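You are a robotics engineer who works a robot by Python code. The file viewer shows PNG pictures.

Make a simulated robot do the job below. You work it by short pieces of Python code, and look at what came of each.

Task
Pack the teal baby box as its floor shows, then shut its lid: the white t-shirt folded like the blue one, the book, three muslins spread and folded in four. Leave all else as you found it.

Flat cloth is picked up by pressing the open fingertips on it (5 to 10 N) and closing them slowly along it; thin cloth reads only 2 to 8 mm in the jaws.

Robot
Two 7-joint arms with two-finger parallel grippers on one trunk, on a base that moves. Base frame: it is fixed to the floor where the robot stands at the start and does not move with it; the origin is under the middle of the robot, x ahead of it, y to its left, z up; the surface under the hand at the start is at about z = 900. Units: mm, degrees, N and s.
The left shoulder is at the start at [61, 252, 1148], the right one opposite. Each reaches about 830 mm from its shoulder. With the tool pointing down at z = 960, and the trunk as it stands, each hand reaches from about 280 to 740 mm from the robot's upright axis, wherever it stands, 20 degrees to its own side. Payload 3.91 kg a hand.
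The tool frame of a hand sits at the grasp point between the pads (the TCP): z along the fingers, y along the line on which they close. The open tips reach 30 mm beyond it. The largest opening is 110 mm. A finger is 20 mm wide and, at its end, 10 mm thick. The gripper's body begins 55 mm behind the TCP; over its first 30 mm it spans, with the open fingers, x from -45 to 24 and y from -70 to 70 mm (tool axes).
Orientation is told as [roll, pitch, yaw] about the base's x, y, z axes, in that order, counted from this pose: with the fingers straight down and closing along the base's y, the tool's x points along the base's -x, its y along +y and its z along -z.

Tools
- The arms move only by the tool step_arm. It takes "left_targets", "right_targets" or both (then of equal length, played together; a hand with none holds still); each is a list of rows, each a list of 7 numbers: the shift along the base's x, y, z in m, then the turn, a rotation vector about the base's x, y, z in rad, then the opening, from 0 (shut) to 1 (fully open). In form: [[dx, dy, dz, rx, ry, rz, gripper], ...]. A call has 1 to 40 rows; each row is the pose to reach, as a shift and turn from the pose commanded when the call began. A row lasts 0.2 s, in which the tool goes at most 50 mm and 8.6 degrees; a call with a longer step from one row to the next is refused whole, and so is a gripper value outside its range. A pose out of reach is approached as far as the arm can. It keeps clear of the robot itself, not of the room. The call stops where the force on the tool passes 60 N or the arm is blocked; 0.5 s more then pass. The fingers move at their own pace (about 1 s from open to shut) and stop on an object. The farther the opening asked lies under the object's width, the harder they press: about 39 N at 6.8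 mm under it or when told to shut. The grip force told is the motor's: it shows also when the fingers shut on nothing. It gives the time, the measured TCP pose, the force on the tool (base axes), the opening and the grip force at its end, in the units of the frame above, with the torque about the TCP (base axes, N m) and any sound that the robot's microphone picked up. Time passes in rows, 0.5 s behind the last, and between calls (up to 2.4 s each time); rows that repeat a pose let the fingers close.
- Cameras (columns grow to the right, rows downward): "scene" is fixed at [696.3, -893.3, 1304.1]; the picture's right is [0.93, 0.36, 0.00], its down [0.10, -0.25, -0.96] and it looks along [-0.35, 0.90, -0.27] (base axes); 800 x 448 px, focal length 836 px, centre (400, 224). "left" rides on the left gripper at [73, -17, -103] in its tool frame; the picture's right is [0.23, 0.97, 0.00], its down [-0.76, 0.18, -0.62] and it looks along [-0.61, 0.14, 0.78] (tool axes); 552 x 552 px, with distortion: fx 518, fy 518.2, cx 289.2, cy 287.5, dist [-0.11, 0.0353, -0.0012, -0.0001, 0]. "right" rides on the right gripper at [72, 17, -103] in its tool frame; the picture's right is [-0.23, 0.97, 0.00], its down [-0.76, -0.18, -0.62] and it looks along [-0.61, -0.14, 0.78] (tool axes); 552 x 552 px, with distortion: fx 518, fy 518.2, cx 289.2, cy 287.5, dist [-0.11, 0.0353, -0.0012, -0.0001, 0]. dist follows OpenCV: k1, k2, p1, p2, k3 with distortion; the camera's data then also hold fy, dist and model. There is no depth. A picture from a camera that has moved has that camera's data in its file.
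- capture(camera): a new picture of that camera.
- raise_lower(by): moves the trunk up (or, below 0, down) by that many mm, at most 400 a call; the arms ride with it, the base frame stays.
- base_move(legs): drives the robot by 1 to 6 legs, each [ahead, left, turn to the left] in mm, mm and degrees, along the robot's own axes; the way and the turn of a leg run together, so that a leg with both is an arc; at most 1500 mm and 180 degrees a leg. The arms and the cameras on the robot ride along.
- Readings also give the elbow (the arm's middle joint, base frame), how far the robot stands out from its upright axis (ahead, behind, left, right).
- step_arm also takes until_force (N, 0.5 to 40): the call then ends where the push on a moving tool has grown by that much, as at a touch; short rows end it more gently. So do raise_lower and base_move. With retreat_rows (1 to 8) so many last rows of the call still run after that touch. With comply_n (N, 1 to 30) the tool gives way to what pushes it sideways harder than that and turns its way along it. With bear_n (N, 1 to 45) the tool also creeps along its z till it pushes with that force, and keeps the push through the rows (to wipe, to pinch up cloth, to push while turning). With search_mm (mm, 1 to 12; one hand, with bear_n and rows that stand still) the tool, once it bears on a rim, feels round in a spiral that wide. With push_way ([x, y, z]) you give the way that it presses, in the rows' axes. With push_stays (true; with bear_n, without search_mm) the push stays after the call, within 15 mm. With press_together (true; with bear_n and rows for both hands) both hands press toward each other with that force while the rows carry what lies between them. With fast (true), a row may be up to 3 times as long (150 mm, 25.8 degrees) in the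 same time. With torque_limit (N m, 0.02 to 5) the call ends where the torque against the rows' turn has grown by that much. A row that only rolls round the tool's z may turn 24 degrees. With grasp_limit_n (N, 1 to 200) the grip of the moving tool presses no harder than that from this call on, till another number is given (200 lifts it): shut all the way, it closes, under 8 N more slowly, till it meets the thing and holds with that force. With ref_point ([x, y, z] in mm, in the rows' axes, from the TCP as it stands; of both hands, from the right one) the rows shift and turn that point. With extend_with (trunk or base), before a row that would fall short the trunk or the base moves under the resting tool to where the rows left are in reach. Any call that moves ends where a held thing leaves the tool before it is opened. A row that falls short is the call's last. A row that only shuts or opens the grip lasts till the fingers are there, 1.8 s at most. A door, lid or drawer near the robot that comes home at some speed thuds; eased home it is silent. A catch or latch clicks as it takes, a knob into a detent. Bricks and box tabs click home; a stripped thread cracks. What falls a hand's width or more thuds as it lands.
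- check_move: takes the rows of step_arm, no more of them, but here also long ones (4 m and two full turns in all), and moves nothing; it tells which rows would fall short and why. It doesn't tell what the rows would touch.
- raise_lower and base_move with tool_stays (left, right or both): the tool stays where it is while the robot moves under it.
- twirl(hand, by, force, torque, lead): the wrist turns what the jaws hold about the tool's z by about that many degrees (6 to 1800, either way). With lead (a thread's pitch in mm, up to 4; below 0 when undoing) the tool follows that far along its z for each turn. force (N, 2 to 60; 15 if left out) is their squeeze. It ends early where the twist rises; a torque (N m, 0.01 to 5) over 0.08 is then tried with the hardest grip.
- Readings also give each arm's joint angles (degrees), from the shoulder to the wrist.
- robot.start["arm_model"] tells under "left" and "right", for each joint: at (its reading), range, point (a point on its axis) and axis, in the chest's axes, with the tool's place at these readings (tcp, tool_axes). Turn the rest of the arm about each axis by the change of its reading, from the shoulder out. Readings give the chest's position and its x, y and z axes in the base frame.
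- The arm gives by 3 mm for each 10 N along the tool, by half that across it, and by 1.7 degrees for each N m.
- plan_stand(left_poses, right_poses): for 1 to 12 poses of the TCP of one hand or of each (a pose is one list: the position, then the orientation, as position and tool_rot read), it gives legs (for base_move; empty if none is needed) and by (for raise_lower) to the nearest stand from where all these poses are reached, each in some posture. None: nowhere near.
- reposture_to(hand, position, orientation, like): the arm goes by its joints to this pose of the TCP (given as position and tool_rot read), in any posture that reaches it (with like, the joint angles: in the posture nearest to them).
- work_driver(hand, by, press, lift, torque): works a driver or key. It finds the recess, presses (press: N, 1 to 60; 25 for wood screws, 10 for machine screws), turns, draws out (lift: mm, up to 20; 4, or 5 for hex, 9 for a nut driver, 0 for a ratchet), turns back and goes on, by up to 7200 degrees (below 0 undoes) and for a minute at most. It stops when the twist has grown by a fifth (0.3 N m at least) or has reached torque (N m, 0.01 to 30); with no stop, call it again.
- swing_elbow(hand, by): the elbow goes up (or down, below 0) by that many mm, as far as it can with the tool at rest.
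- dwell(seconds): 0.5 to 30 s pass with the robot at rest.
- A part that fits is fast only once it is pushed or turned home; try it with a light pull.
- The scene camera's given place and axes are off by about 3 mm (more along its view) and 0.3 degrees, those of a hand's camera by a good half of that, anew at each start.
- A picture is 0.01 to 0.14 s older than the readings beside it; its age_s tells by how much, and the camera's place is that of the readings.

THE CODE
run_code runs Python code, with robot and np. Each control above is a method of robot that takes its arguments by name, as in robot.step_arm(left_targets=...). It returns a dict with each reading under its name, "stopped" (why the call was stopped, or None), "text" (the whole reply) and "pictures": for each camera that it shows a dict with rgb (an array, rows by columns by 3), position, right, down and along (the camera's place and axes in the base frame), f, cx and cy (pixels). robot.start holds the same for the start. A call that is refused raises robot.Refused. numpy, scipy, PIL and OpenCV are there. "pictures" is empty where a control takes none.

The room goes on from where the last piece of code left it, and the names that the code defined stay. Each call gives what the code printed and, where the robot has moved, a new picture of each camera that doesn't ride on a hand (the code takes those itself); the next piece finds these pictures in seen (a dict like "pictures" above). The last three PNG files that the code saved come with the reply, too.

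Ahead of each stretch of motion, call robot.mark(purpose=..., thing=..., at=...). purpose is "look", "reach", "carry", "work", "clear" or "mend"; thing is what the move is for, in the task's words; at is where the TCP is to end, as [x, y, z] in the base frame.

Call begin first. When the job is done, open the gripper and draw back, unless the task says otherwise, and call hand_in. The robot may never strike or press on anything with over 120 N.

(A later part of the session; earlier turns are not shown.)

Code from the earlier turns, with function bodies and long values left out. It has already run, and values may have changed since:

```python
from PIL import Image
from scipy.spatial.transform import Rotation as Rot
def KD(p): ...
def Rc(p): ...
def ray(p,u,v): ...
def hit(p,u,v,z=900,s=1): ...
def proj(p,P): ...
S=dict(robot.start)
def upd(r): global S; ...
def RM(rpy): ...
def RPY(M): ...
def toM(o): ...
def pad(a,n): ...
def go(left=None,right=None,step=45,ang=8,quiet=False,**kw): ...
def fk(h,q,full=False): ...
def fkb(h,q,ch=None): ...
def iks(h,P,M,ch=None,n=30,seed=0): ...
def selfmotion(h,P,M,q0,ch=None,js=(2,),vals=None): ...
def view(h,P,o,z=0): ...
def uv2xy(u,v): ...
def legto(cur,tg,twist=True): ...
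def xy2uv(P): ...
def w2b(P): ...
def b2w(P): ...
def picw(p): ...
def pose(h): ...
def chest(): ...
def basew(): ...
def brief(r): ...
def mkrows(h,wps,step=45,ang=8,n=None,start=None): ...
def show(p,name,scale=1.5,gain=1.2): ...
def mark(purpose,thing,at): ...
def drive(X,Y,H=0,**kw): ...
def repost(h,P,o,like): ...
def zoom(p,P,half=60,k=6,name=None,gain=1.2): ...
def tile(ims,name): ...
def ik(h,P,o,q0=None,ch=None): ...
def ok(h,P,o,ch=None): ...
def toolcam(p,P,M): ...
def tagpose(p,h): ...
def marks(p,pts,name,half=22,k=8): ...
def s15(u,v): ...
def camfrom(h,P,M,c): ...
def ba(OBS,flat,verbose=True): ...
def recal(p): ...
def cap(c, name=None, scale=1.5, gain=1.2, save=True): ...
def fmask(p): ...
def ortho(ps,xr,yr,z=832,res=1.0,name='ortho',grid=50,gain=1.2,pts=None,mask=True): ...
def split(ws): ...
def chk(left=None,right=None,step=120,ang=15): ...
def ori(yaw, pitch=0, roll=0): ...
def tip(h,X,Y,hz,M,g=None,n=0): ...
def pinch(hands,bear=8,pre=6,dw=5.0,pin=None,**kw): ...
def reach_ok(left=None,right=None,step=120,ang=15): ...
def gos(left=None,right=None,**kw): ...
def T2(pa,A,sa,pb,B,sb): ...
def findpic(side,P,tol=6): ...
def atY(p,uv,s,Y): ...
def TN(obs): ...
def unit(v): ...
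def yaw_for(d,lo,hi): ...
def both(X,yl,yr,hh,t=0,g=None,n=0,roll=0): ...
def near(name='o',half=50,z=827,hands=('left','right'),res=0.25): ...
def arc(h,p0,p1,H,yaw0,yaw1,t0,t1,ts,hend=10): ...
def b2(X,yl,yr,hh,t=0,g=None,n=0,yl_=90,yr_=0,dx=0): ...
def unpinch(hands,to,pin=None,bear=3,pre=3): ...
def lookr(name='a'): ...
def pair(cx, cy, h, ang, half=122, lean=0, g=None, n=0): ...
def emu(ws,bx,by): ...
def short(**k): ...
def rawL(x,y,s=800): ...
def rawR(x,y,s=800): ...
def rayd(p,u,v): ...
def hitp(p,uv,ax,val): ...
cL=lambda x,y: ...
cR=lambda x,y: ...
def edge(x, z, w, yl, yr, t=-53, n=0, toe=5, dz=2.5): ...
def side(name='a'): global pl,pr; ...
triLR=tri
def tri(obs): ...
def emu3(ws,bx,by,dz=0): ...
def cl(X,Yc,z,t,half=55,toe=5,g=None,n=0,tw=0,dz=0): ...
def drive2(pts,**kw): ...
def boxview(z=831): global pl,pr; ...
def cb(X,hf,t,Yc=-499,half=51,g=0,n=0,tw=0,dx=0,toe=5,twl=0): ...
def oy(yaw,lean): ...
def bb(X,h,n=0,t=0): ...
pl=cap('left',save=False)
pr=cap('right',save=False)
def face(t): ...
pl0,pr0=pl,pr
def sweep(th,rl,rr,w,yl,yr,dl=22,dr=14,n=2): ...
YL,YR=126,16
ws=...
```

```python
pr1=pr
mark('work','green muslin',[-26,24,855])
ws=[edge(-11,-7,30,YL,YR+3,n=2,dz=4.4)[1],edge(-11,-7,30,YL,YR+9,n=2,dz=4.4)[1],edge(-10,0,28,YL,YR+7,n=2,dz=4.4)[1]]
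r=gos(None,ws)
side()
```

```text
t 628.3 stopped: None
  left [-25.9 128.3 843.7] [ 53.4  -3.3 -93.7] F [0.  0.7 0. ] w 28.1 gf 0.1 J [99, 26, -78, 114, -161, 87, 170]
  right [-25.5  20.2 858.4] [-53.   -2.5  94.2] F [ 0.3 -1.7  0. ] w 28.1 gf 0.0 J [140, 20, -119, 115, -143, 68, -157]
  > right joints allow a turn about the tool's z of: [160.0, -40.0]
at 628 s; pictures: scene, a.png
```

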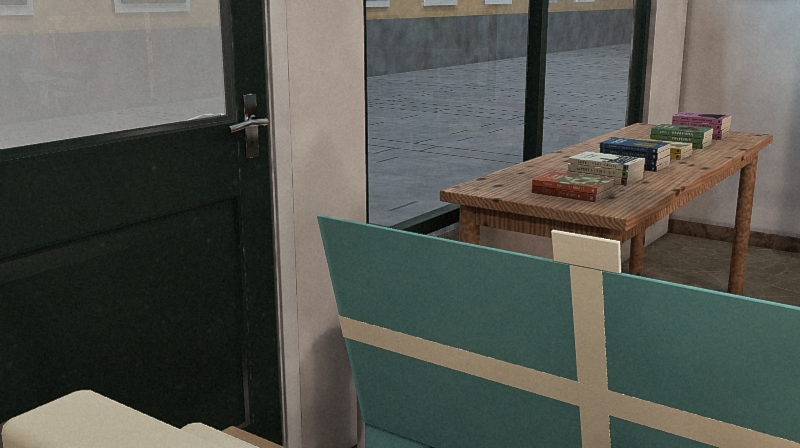

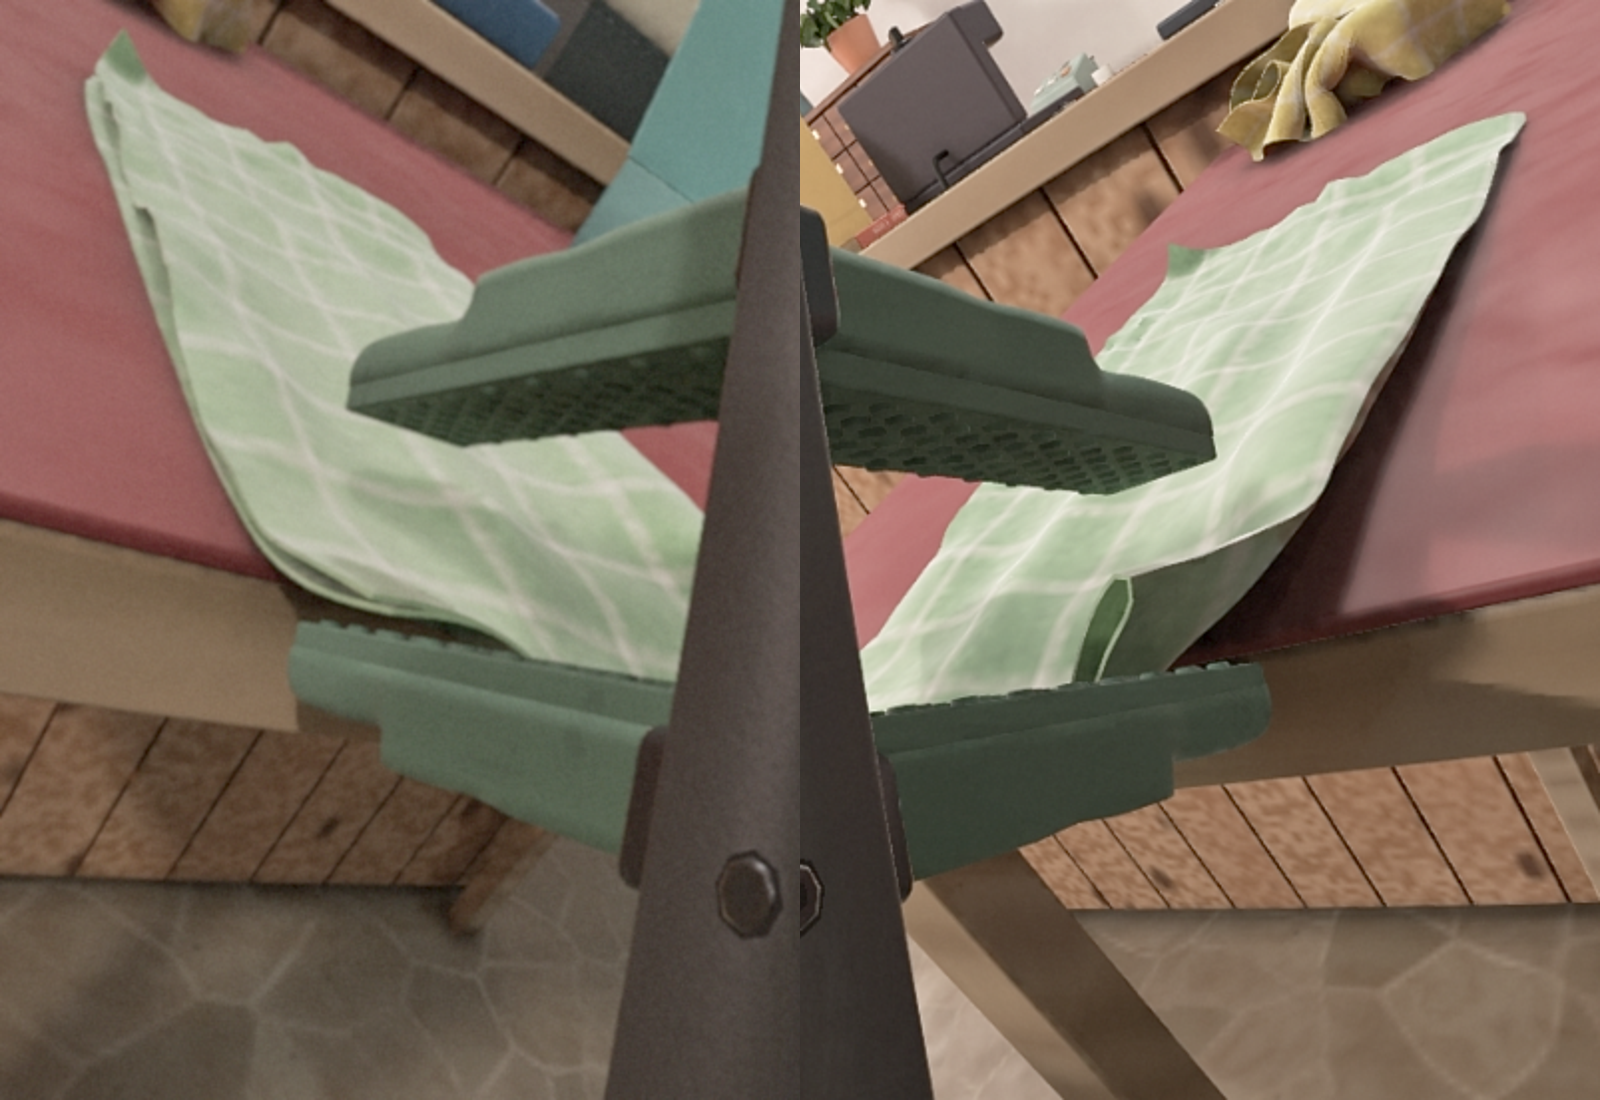

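```python
mark('mend','green muslin',[-30,22,835])
L=[edge(-11,-1,20,YL,YR,n=1,dz=4.4)[0],edge(-11,1,13,YL,YR,n=1,dz=4.4)[0],edge(-11,2,0,YL,YR,n=2,dz=4.4)[0],edge(-11,2,0,YL,YR,n=3,dz=4.4)[0]]
R=[edge(-11,-6,34,YL,14,n=2,dz=4.4)[1],edge(-11,-20,48,YL,12,n=2,dz=4.4)[1],edge(-10,-34,60,YL,22,n=3,dz=4.4)[1]]
r=gos(L,R,grasp_limit_n=28)
side()
```

```text
t 630.3 stopped: None
  left [-34.6 128.8 840. ] [ 53.   -3.1 -94. ] F [0.5 0.4 1.4] w 2.2 gf 23.6 J [99, 26, -78, 116, -161, 88, 170]
  right [-15.6  19.6 838.2] [-53.1  -3.2  93.8] F [ 0.2 -1.7  0.4] w 59.9 gf 0.1 J [137, 19, -120, 112, -146, 67, -156]
  > left joints allow a turn about the tool's z of: [170.0, 0.0]
  > right joints allow a turn about the tool's z of: [360.0, -40.0]
at 630 s; pictures: scene, a.png
```

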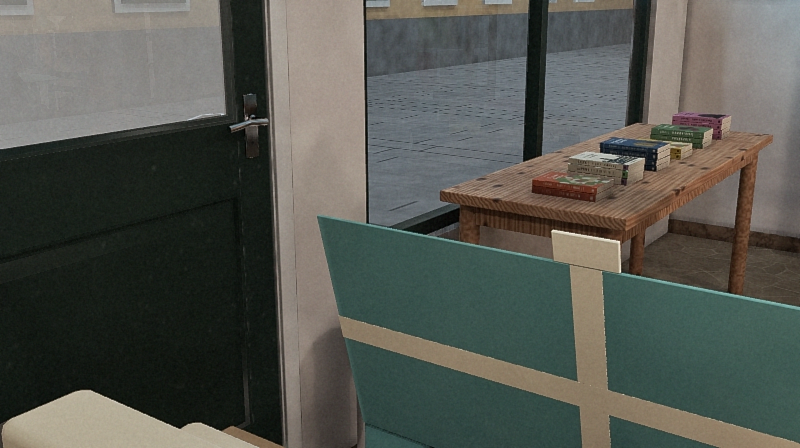

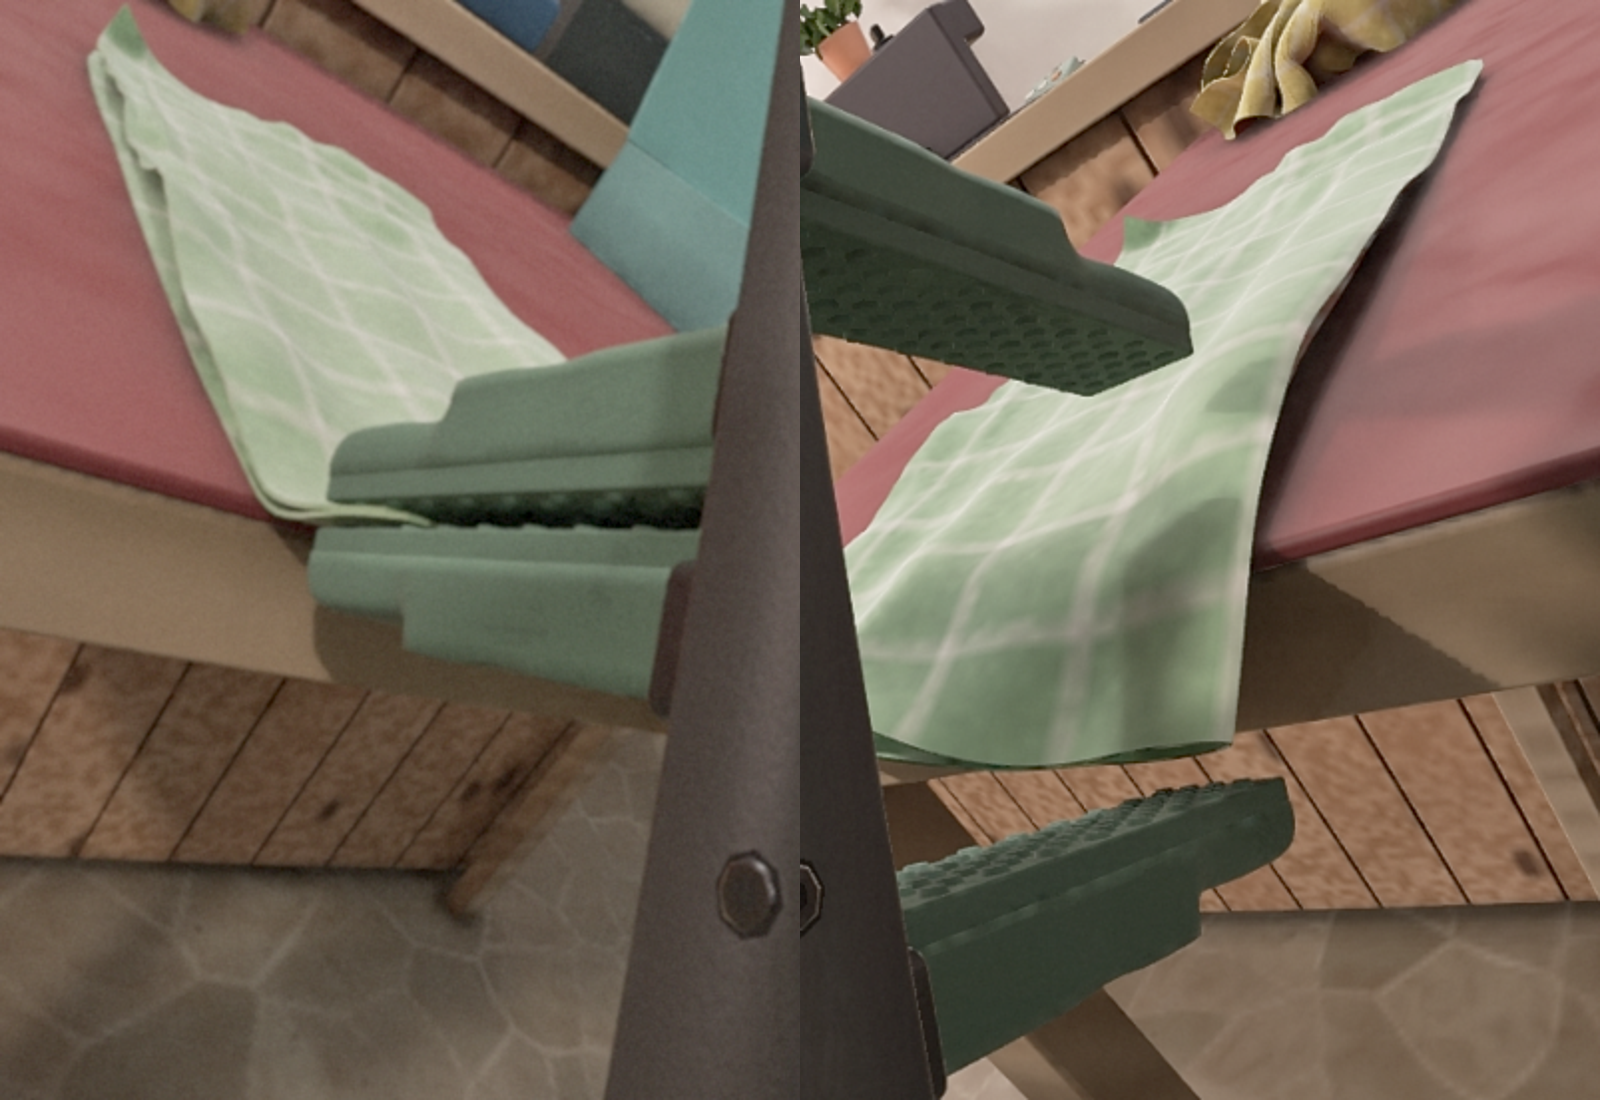

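```python
print(hitp(pr,rawR(732,743,1100),1,9),hitp(pr,rawR(732,743,1100),1,12),hitp(pr,rawR(558,762,1100),1,39))
YR=25
R=[edge(x,z,w,YL,YR,n=n,dz=4.4)[1] for x,z,w,n in [(-9,-28,56,2),(-10,-20,48,1),(-11.5,-12,40,1),(-11.5,-5,33,1),(-10.5,0,28,2)]]
mark('work','green muslin',[-26,22,855])
r=gos(None,R)
side()
```

```text
[-21.6   9.  812.8] [-18.1  12.  809.8] [-20.2  39.  812.7]
t 632.3 stopped: None
  left [-34.5 128.7 840.1] [ 53.   -3.1 -94. ] F [0.6 0.7 1.1] w 2.2 gf 23.7 J [99, 26, -78, 116, -161, 88, 170]
  right [-26.   22.7 858.4] [-53.1  -3.2  93.8] F [ 0.2 -1.5  0. ] w 27.0 gf 0.2 J [139, 20, -119, 114, -143, 68, -157]
  > right joints allow a turn about the tool's z of: [360.0, -40.0]
at 632 s; pictures: scene, a.png
```

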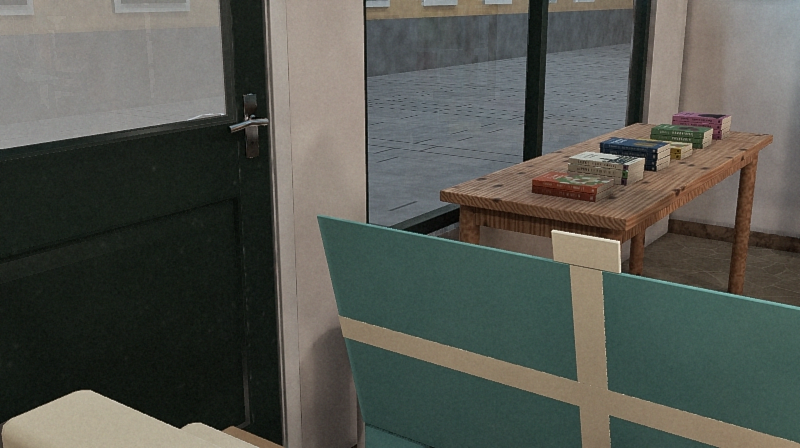

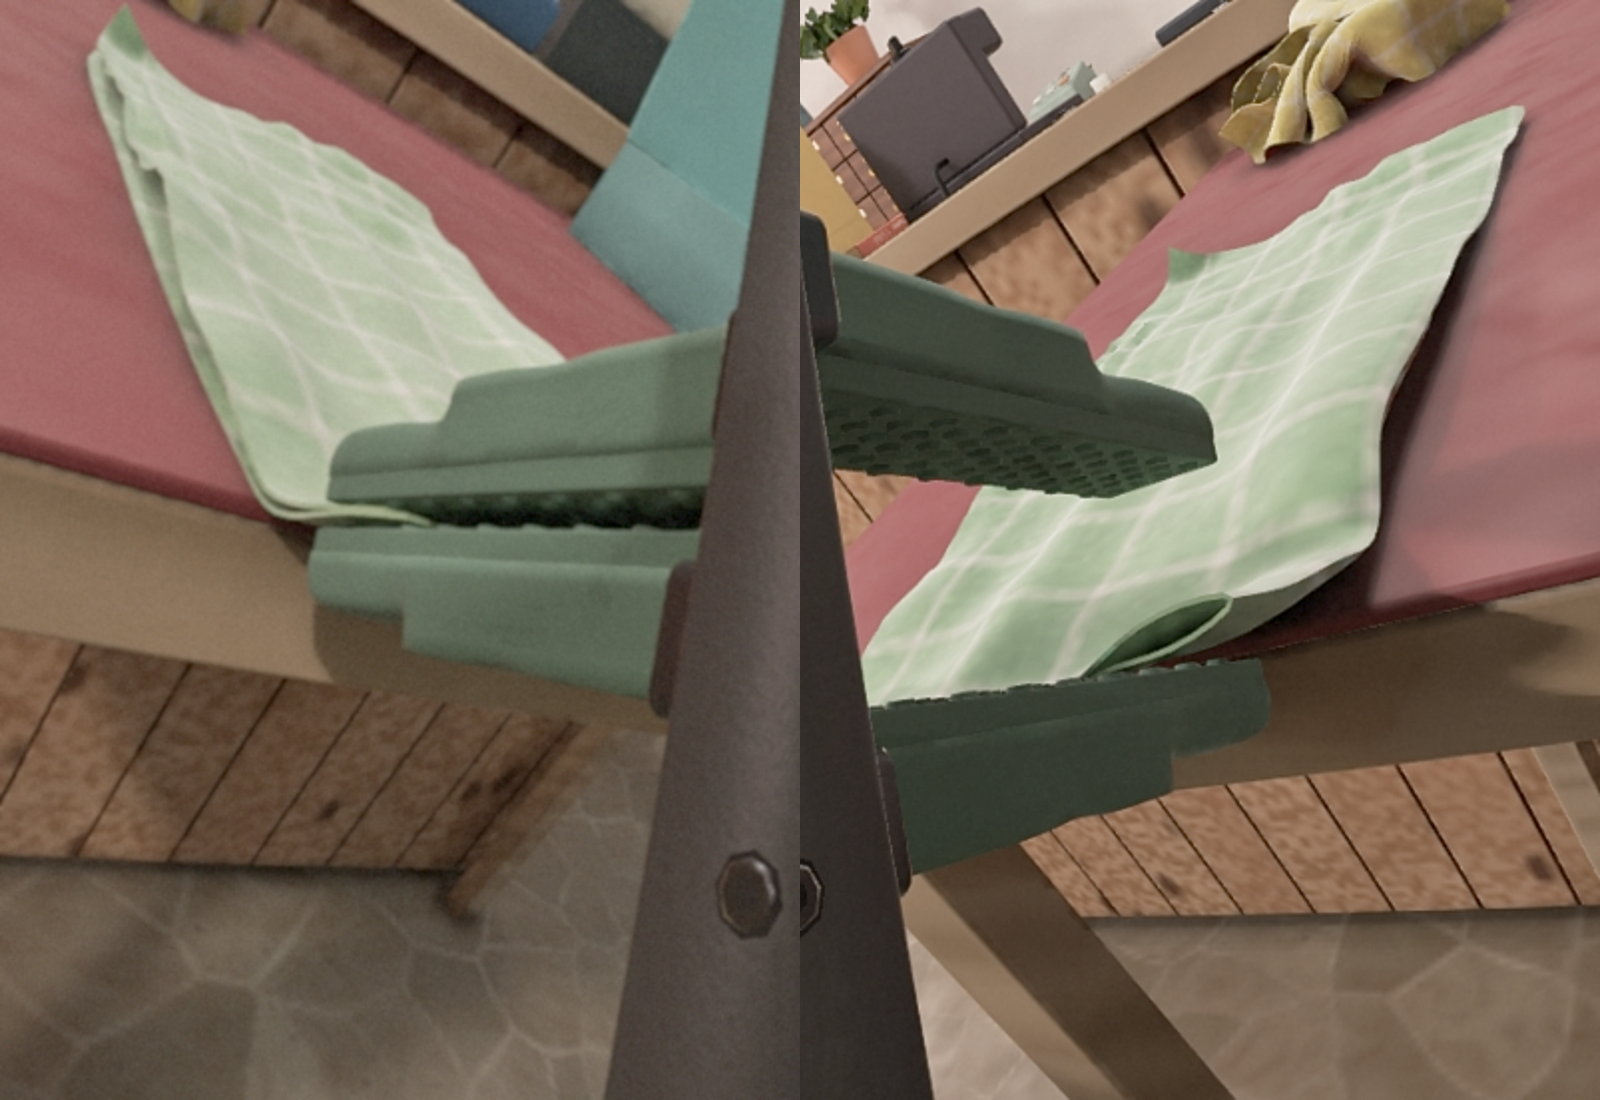

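```python
R=[edge(-9.5,0,20,YL,YR,n=1,dz=4.4)[1],edge(-9,0,13,YL,YR,n=1,dz=4.4)[1],edge(-8.5,0.5,0,YL,YR,n=2,dz=4.4)[1],edge(-8.5,0.5,0,YL,YR,n=3,dz=4.4)[1]]
r=gos(None,R,grasp_limit_n=28)
side()
```

```text
t 634.1 stopped: None
  left [-34.5 128.7 840.1] [ 53.   -3.1 -94. ] F [0.5 0.4 1.4] w 2.2 gf 23.7 J [99, 26, -78, 116, -161, 88, 170]
  right [-32.9  22.2 847.4] [-53.3  -2.9  94.2] F [ 0.3 -1.5  0. ] w 2.2 gf 23.8 J [138, 19, -120, 116, -145, 69, -155]
  > left_mean force: [0.4, -0.55, 1.27]
  > right_mean force: [-1.46, -0.05, 0.09]
  > right joints allow a turn about the tool's z of: [360.0, -40.0]
at 634 s; pictures: scene, a.png
```

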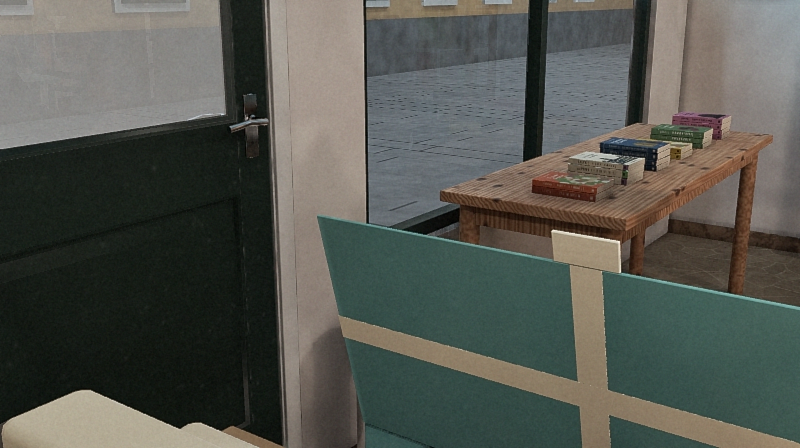

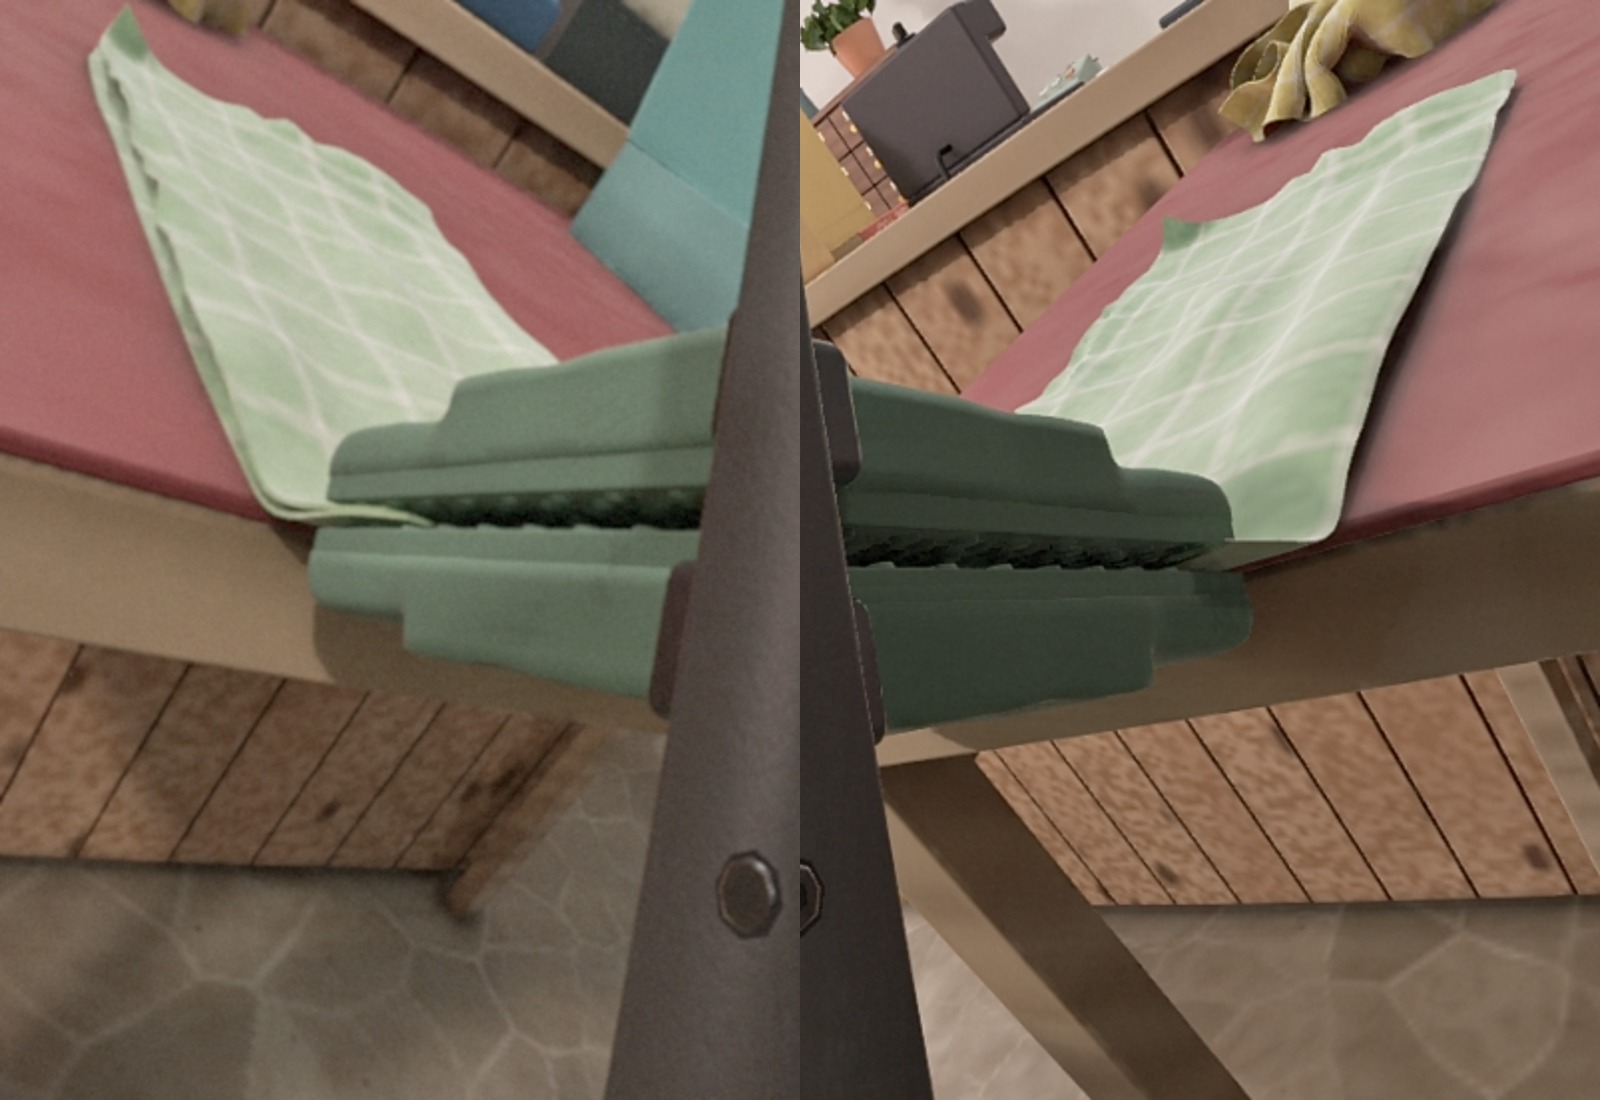

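```python
mark('carry','green muslin',[260,-494,1195])
def cz(X,Yc,h,t,tw,twl,dz=2,half=50.5,toe=5.5,g=0,n=0,dx=0):
    Ry=Rot.from_euler('y',-toe,degrees=True).as_matrix()
    return (tip('left',X,Yc+half,h,ori(270-twl,t)@Ry,g,n),tip('right',X+dx,Yc-half,h+dz,ori(90-tw,t)@Ry,g,n))
lift=[cz(-6,75.5,40,-50,4,1,dz=3),cz(-15,75.5,130,-46,15,4),cz(-45,75.5,200,-43,18,5),cz(-85,75.5,228,-42,18,5)]
r=gos(**split(lift),step=25,quiet=True)
r=upd(robot.raise_lower(by=120))
assert min(S['left_width'],S['right_width'])>1.5
r=drive2([(-380,-80),(-245,-494)]); brief(r)
side()
```

```text
base [-2.479e+02 -4.909e+02 -1.000e-01] [530.0, 280.0, 400.0, 440.0] None
t 645.2 stopped: None
  left [ 251.1 -435.3 1188.3] [ 41.6  -0.4 -97. ] F [ 0.2  0.4 -0.2] w 2.2 gf 23.3 J [112, 17, -54, 113, -124, 115, 158]
  right [ 251.  -542.2 1195.6] [-41.1 -16.2  80.6] F [ 0.1 -1.4 -0.2] w 2.2 gf 23.9 J [136, 26, -81, 114, -107, 91, -167]
at 646 s; pictures: scene, a.png
```

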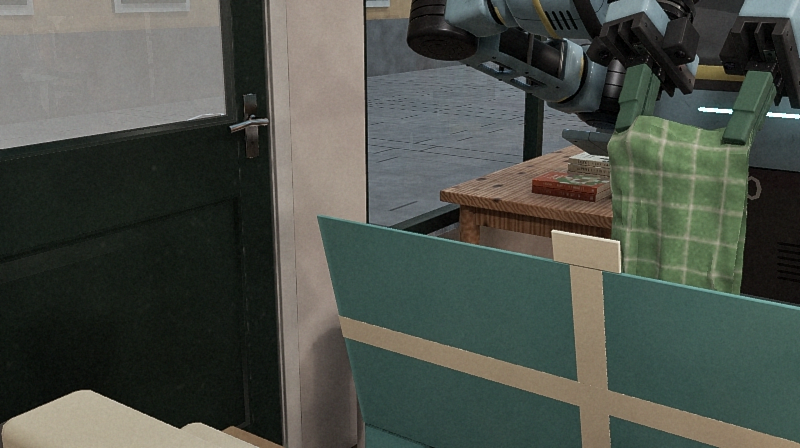

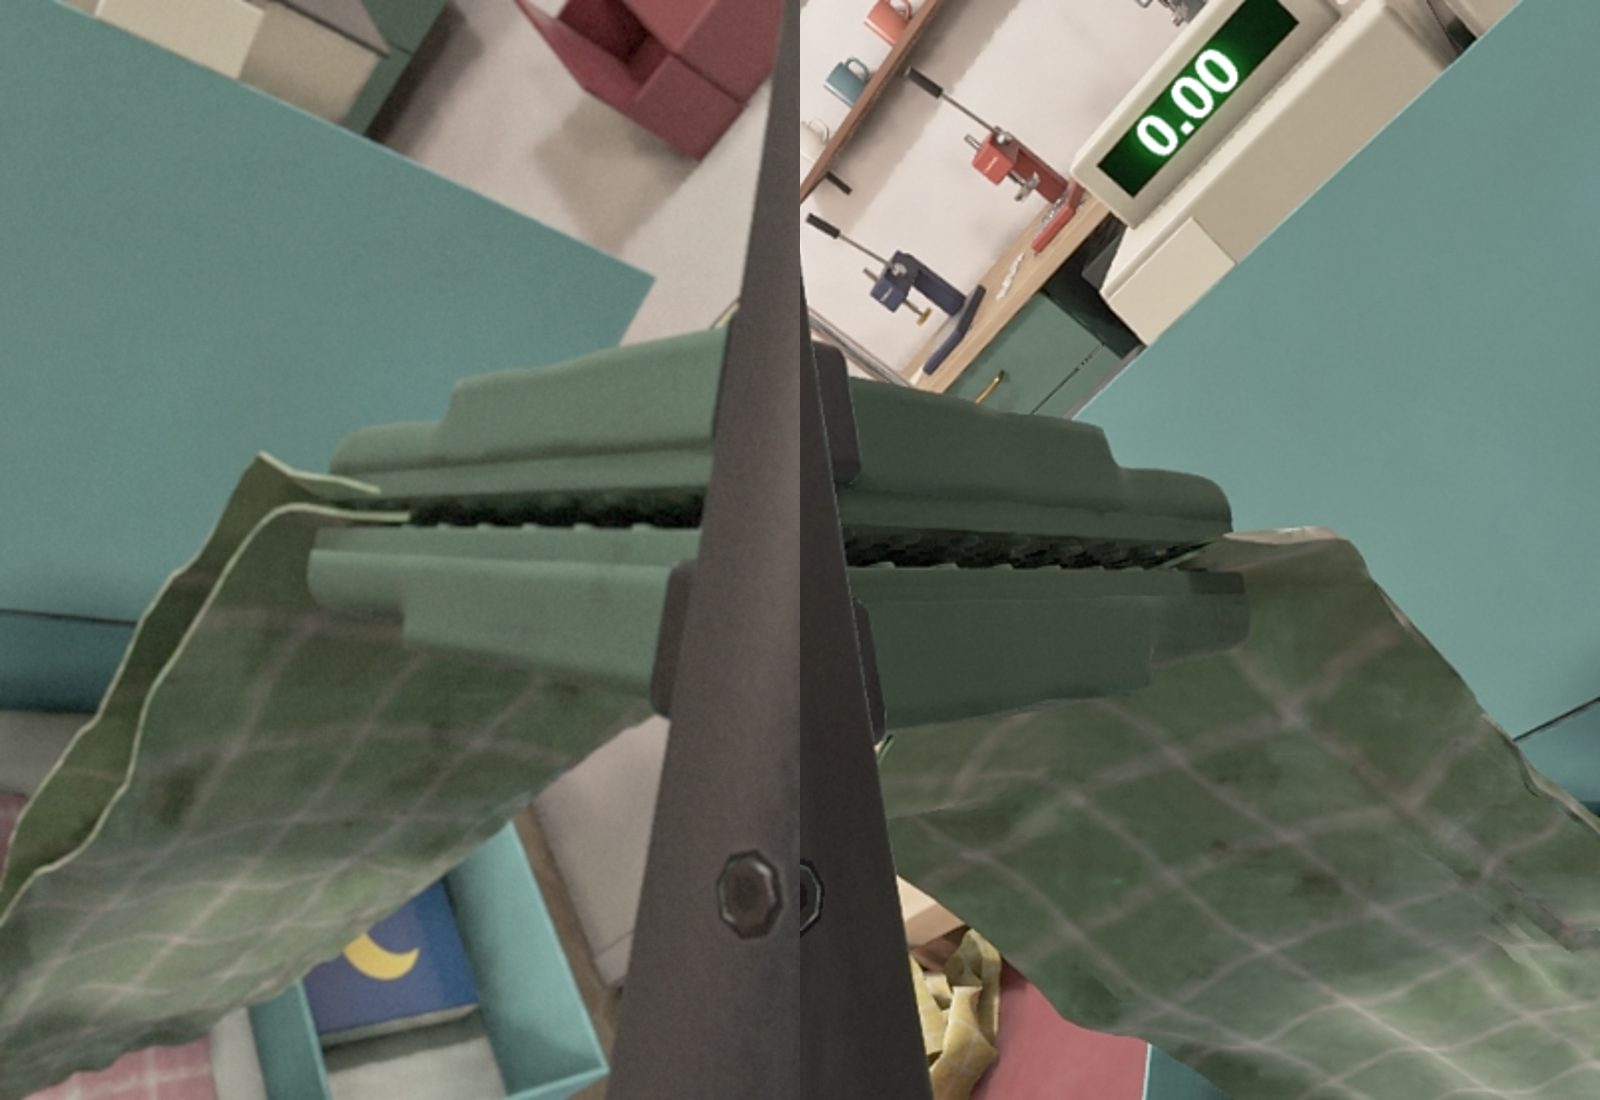

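```python
mark('work','green muslin',[300,-494,890])
k=dict(Yc=-494,half=50.5,toe=5.5,twl=5,dx=1)
ws=[cb(X,hf,t,tw=tw,**k) for X,hf,t,tw in [(263,310,-41,18),(265,278,-40,18),(278,263,-39,18),(305,240,-38,18),(355,190,-38,19),(393,153,-38,20),(380,144,-35,20),(356,120,-28,20),(335,95,-21,20)]]
r=gos(**split(ws),step=15)
boxview(840)
```

```text
t 651.7 stopped: None
  left [ 324.3 -439.4  944.3] [ 20.7  -3.3 -96.8] F [0.1 0.5 0.1] w 2.2 gf 23.2 J [93, 18, -66, 93, -126, 92, 148]
  right [ 324.1 -545.9  950.7] [-20.1 -12.1  73.1] F [ 0.2 -0.9  0.3] w 2.2 gf 23.3 J [120, 22, -102, 95, -107, 68, -172]
  > left joints allow a turn about the tool's z of: [330.0, -50.0]
  > right joints allow a turn about the tool's z of: [360.0, 0.0]
at 653 s; pictures: scene, a.png, o.png
```

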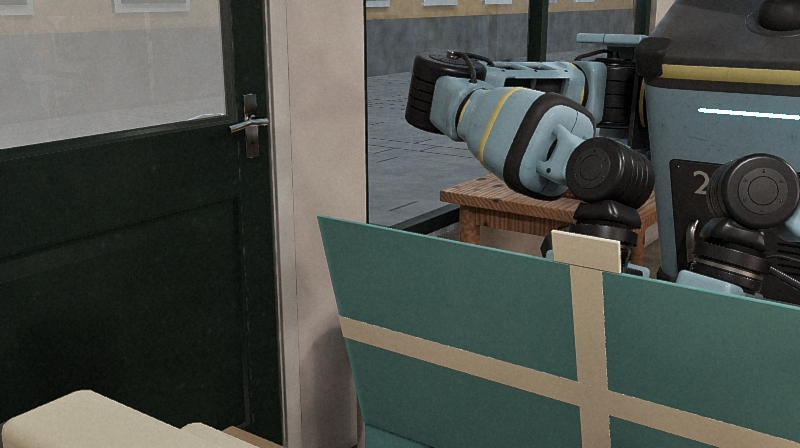

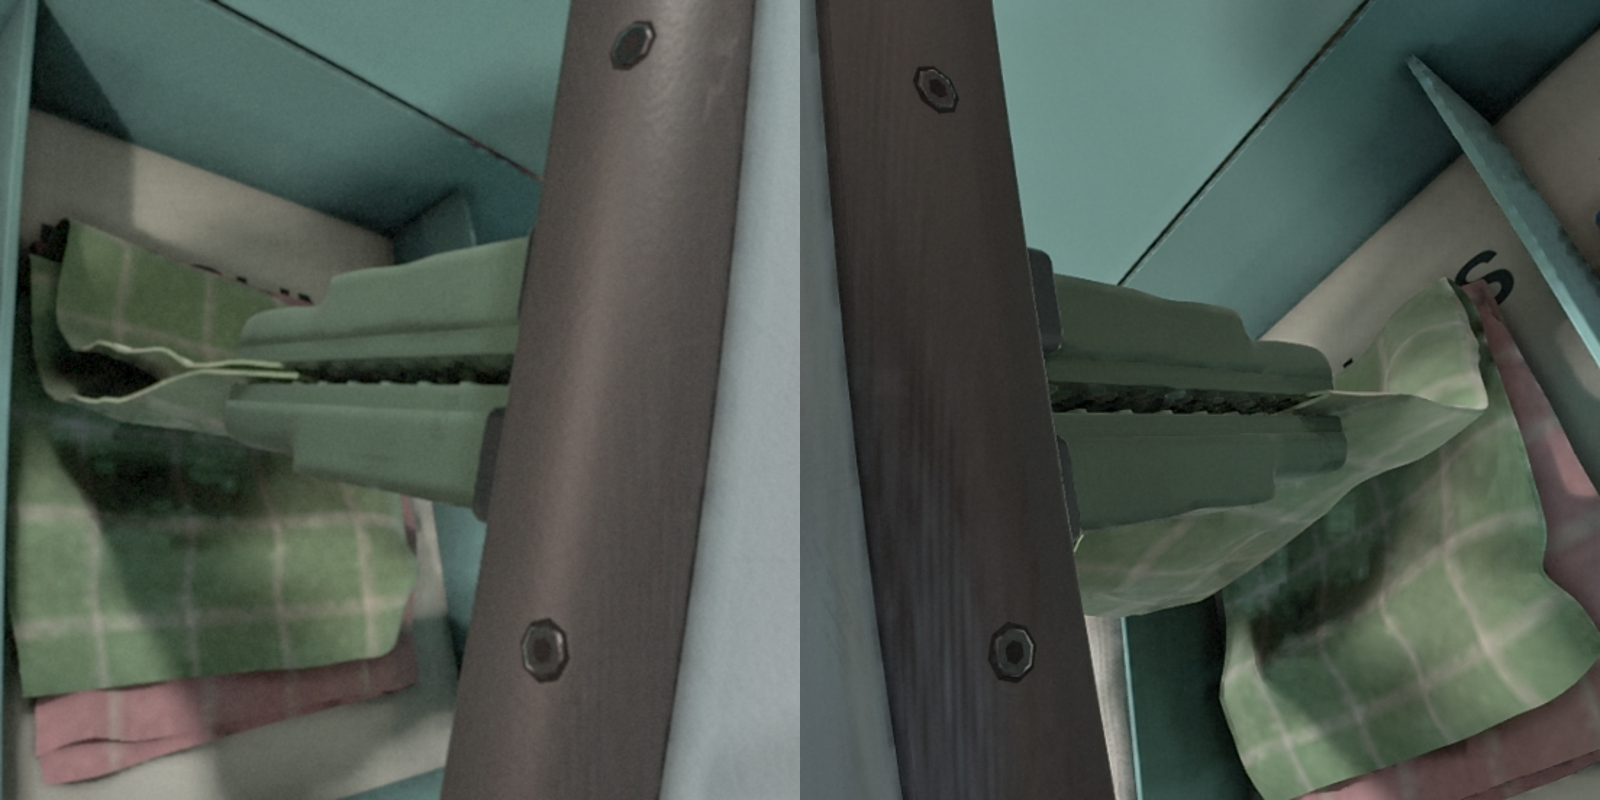

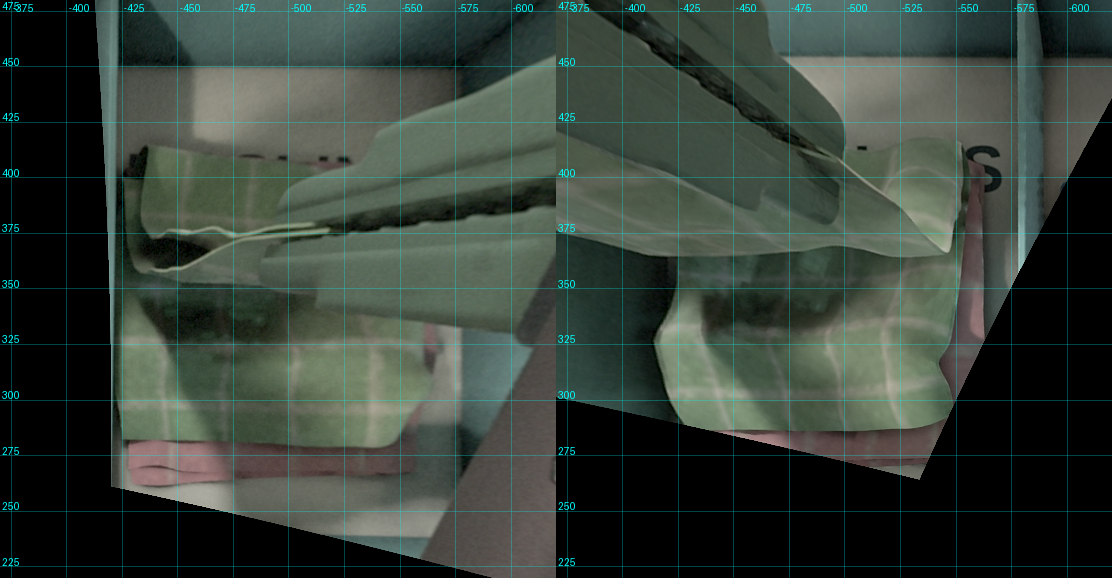

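```python
k=dict(Yc=-492,half=50.5,toe=6,twl=6,tw=21,dx=2)
ws=[cb(X,hf,t,**k) for X,hf,t in [(320,68,-19),(309,46,-18),(304,36,-18)]]
rel=[cb(304,36,-18,g=0.14,n=3,**k),cb(302,48,-17,g=0.14,n=2,**k),cb(300,75,-17,g=0.16,n=2,**k),cb(305,145,-15,-492,half=66,g=0.25,tw=30,dx=3,toe=6,twl=15)]
r=gos(**split(ws),step=12,quiet=True)
mark('clear','green muslin',[300,-492,990])
r=gos(**split(rel),step=25)
boxview(848)
```

```text
t 659.2 stopped: None
  left [ 298.3 -422.8  996.7] [  14.2   -1.8 -105.7] F [0.  0.2 0.1] w 27.4 gf 0.0 J [98, 20, -63, 96, -115, 101, 140]
  right [ 298.5 -561.1 1001.8] [-12.6 -13.2  61.9] F [-0.2 -1.1 -0.1] w 27.4 gf 0.0 J [123, 26, -96, 99, -98, 75, -165]
  > left joints allow a turn about the tool's z of: [310.0, -40.0]
  > right joints allow a turn about the tool's z of: [350.0, 0.0]
at 659 s; pictures: scene, a.png, o.png
```

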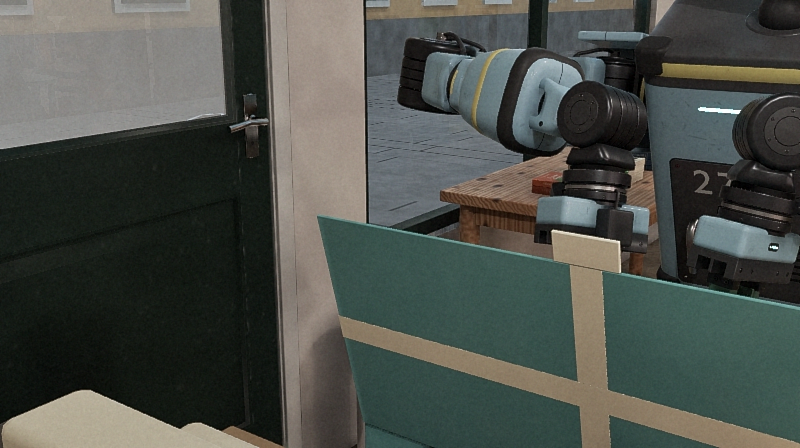

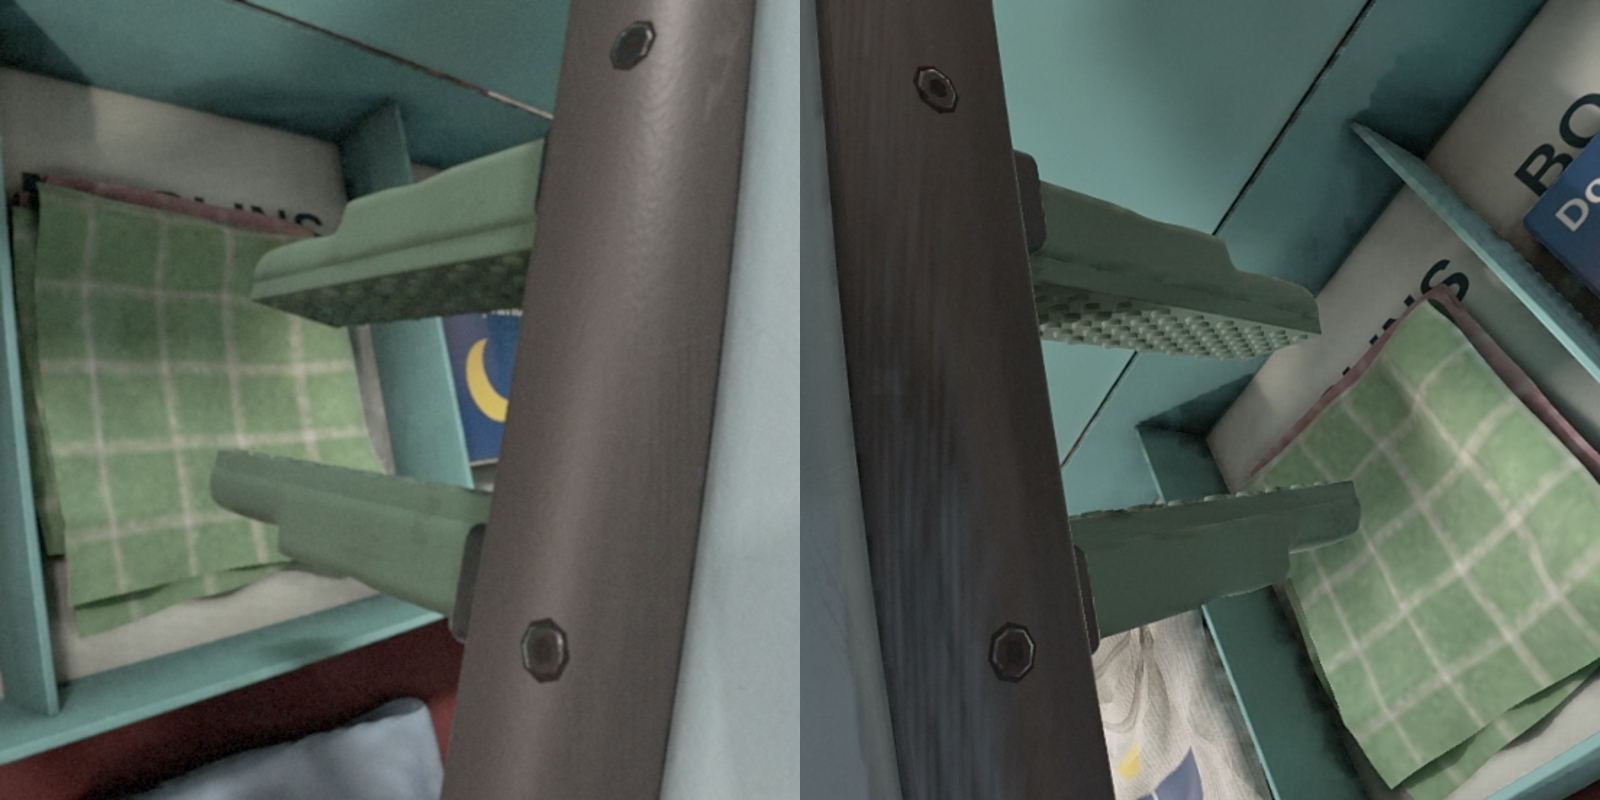

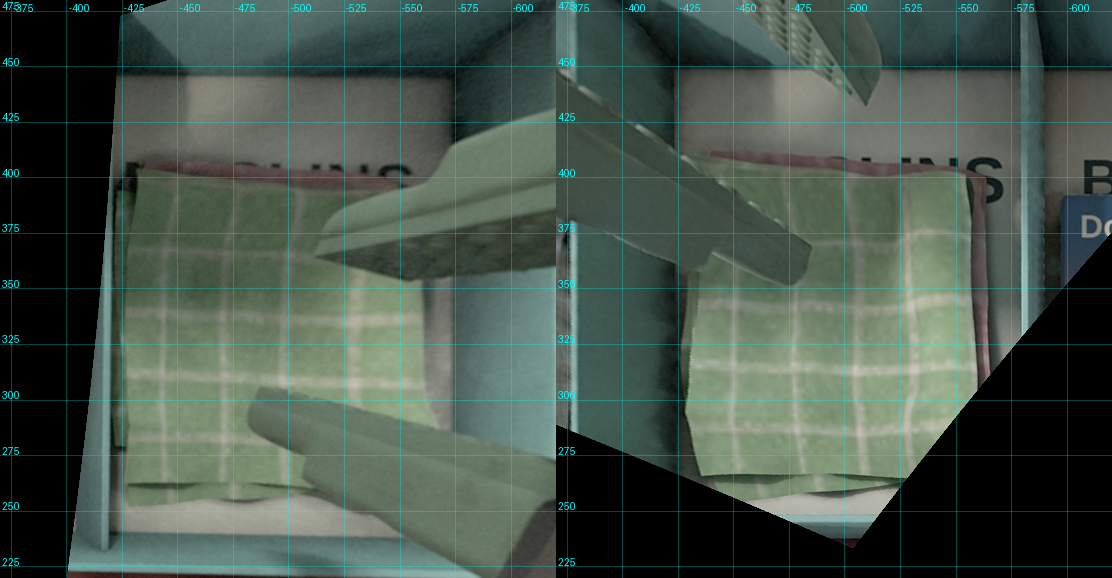

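```python
mark('reach','yellow muslin',[380,100,1020])
drive(-240,85)
r=upd(robot.raise_lower(by=-45))
r=gos([tip('left',300,170,125,ori(170,-12),0.3),tip('left',330,180,150,ori(110,-12),0.3)],[tip('right',320,10,135,ori(40,-10),0.3),tip('right',385,15,175,ori(30,-8),0.3)],ang=8.4,quiet=True)
r=gos([tip('left',365,165,185,ori(-10,-8),0.3)],None,ang=8.4)
pl=cap('left',save=False); pr=cap('right',save=False)
tile([Image.fromarray(pl['rgb']).rotate(180).resize((828,828),Image.BICUBIC),Image.fromarray(pr['rgb']).rotate(180).resize((828,828),Image.BICUBIC)],'a')
```

```text
base [-2.385e+02  8.270e+01  1.000e-01] [590.0, 280.0, 420.0, 440.0] None
t 673.8 stopped: None
  left [ 361.   166.3 1031.9] [  1.6  -8.2 -10.4] F [0.2 0.3 0. ] w 33.3 gf 0.1 J [124, 16, -78, 74, -95, 99, -133]
  right [ 380.4   15.7 1028.1] [-4.1 -6.9 30.1] F [ 0.1 -1.2  0.3] w 33.7 gf 0.2 J [125, 13, -80, 67, -94, 97, -155]
  > left joints allow a turn about the tool's z of: [30.0, -310.0]
at 674 s; pictures: scene, a.png
```

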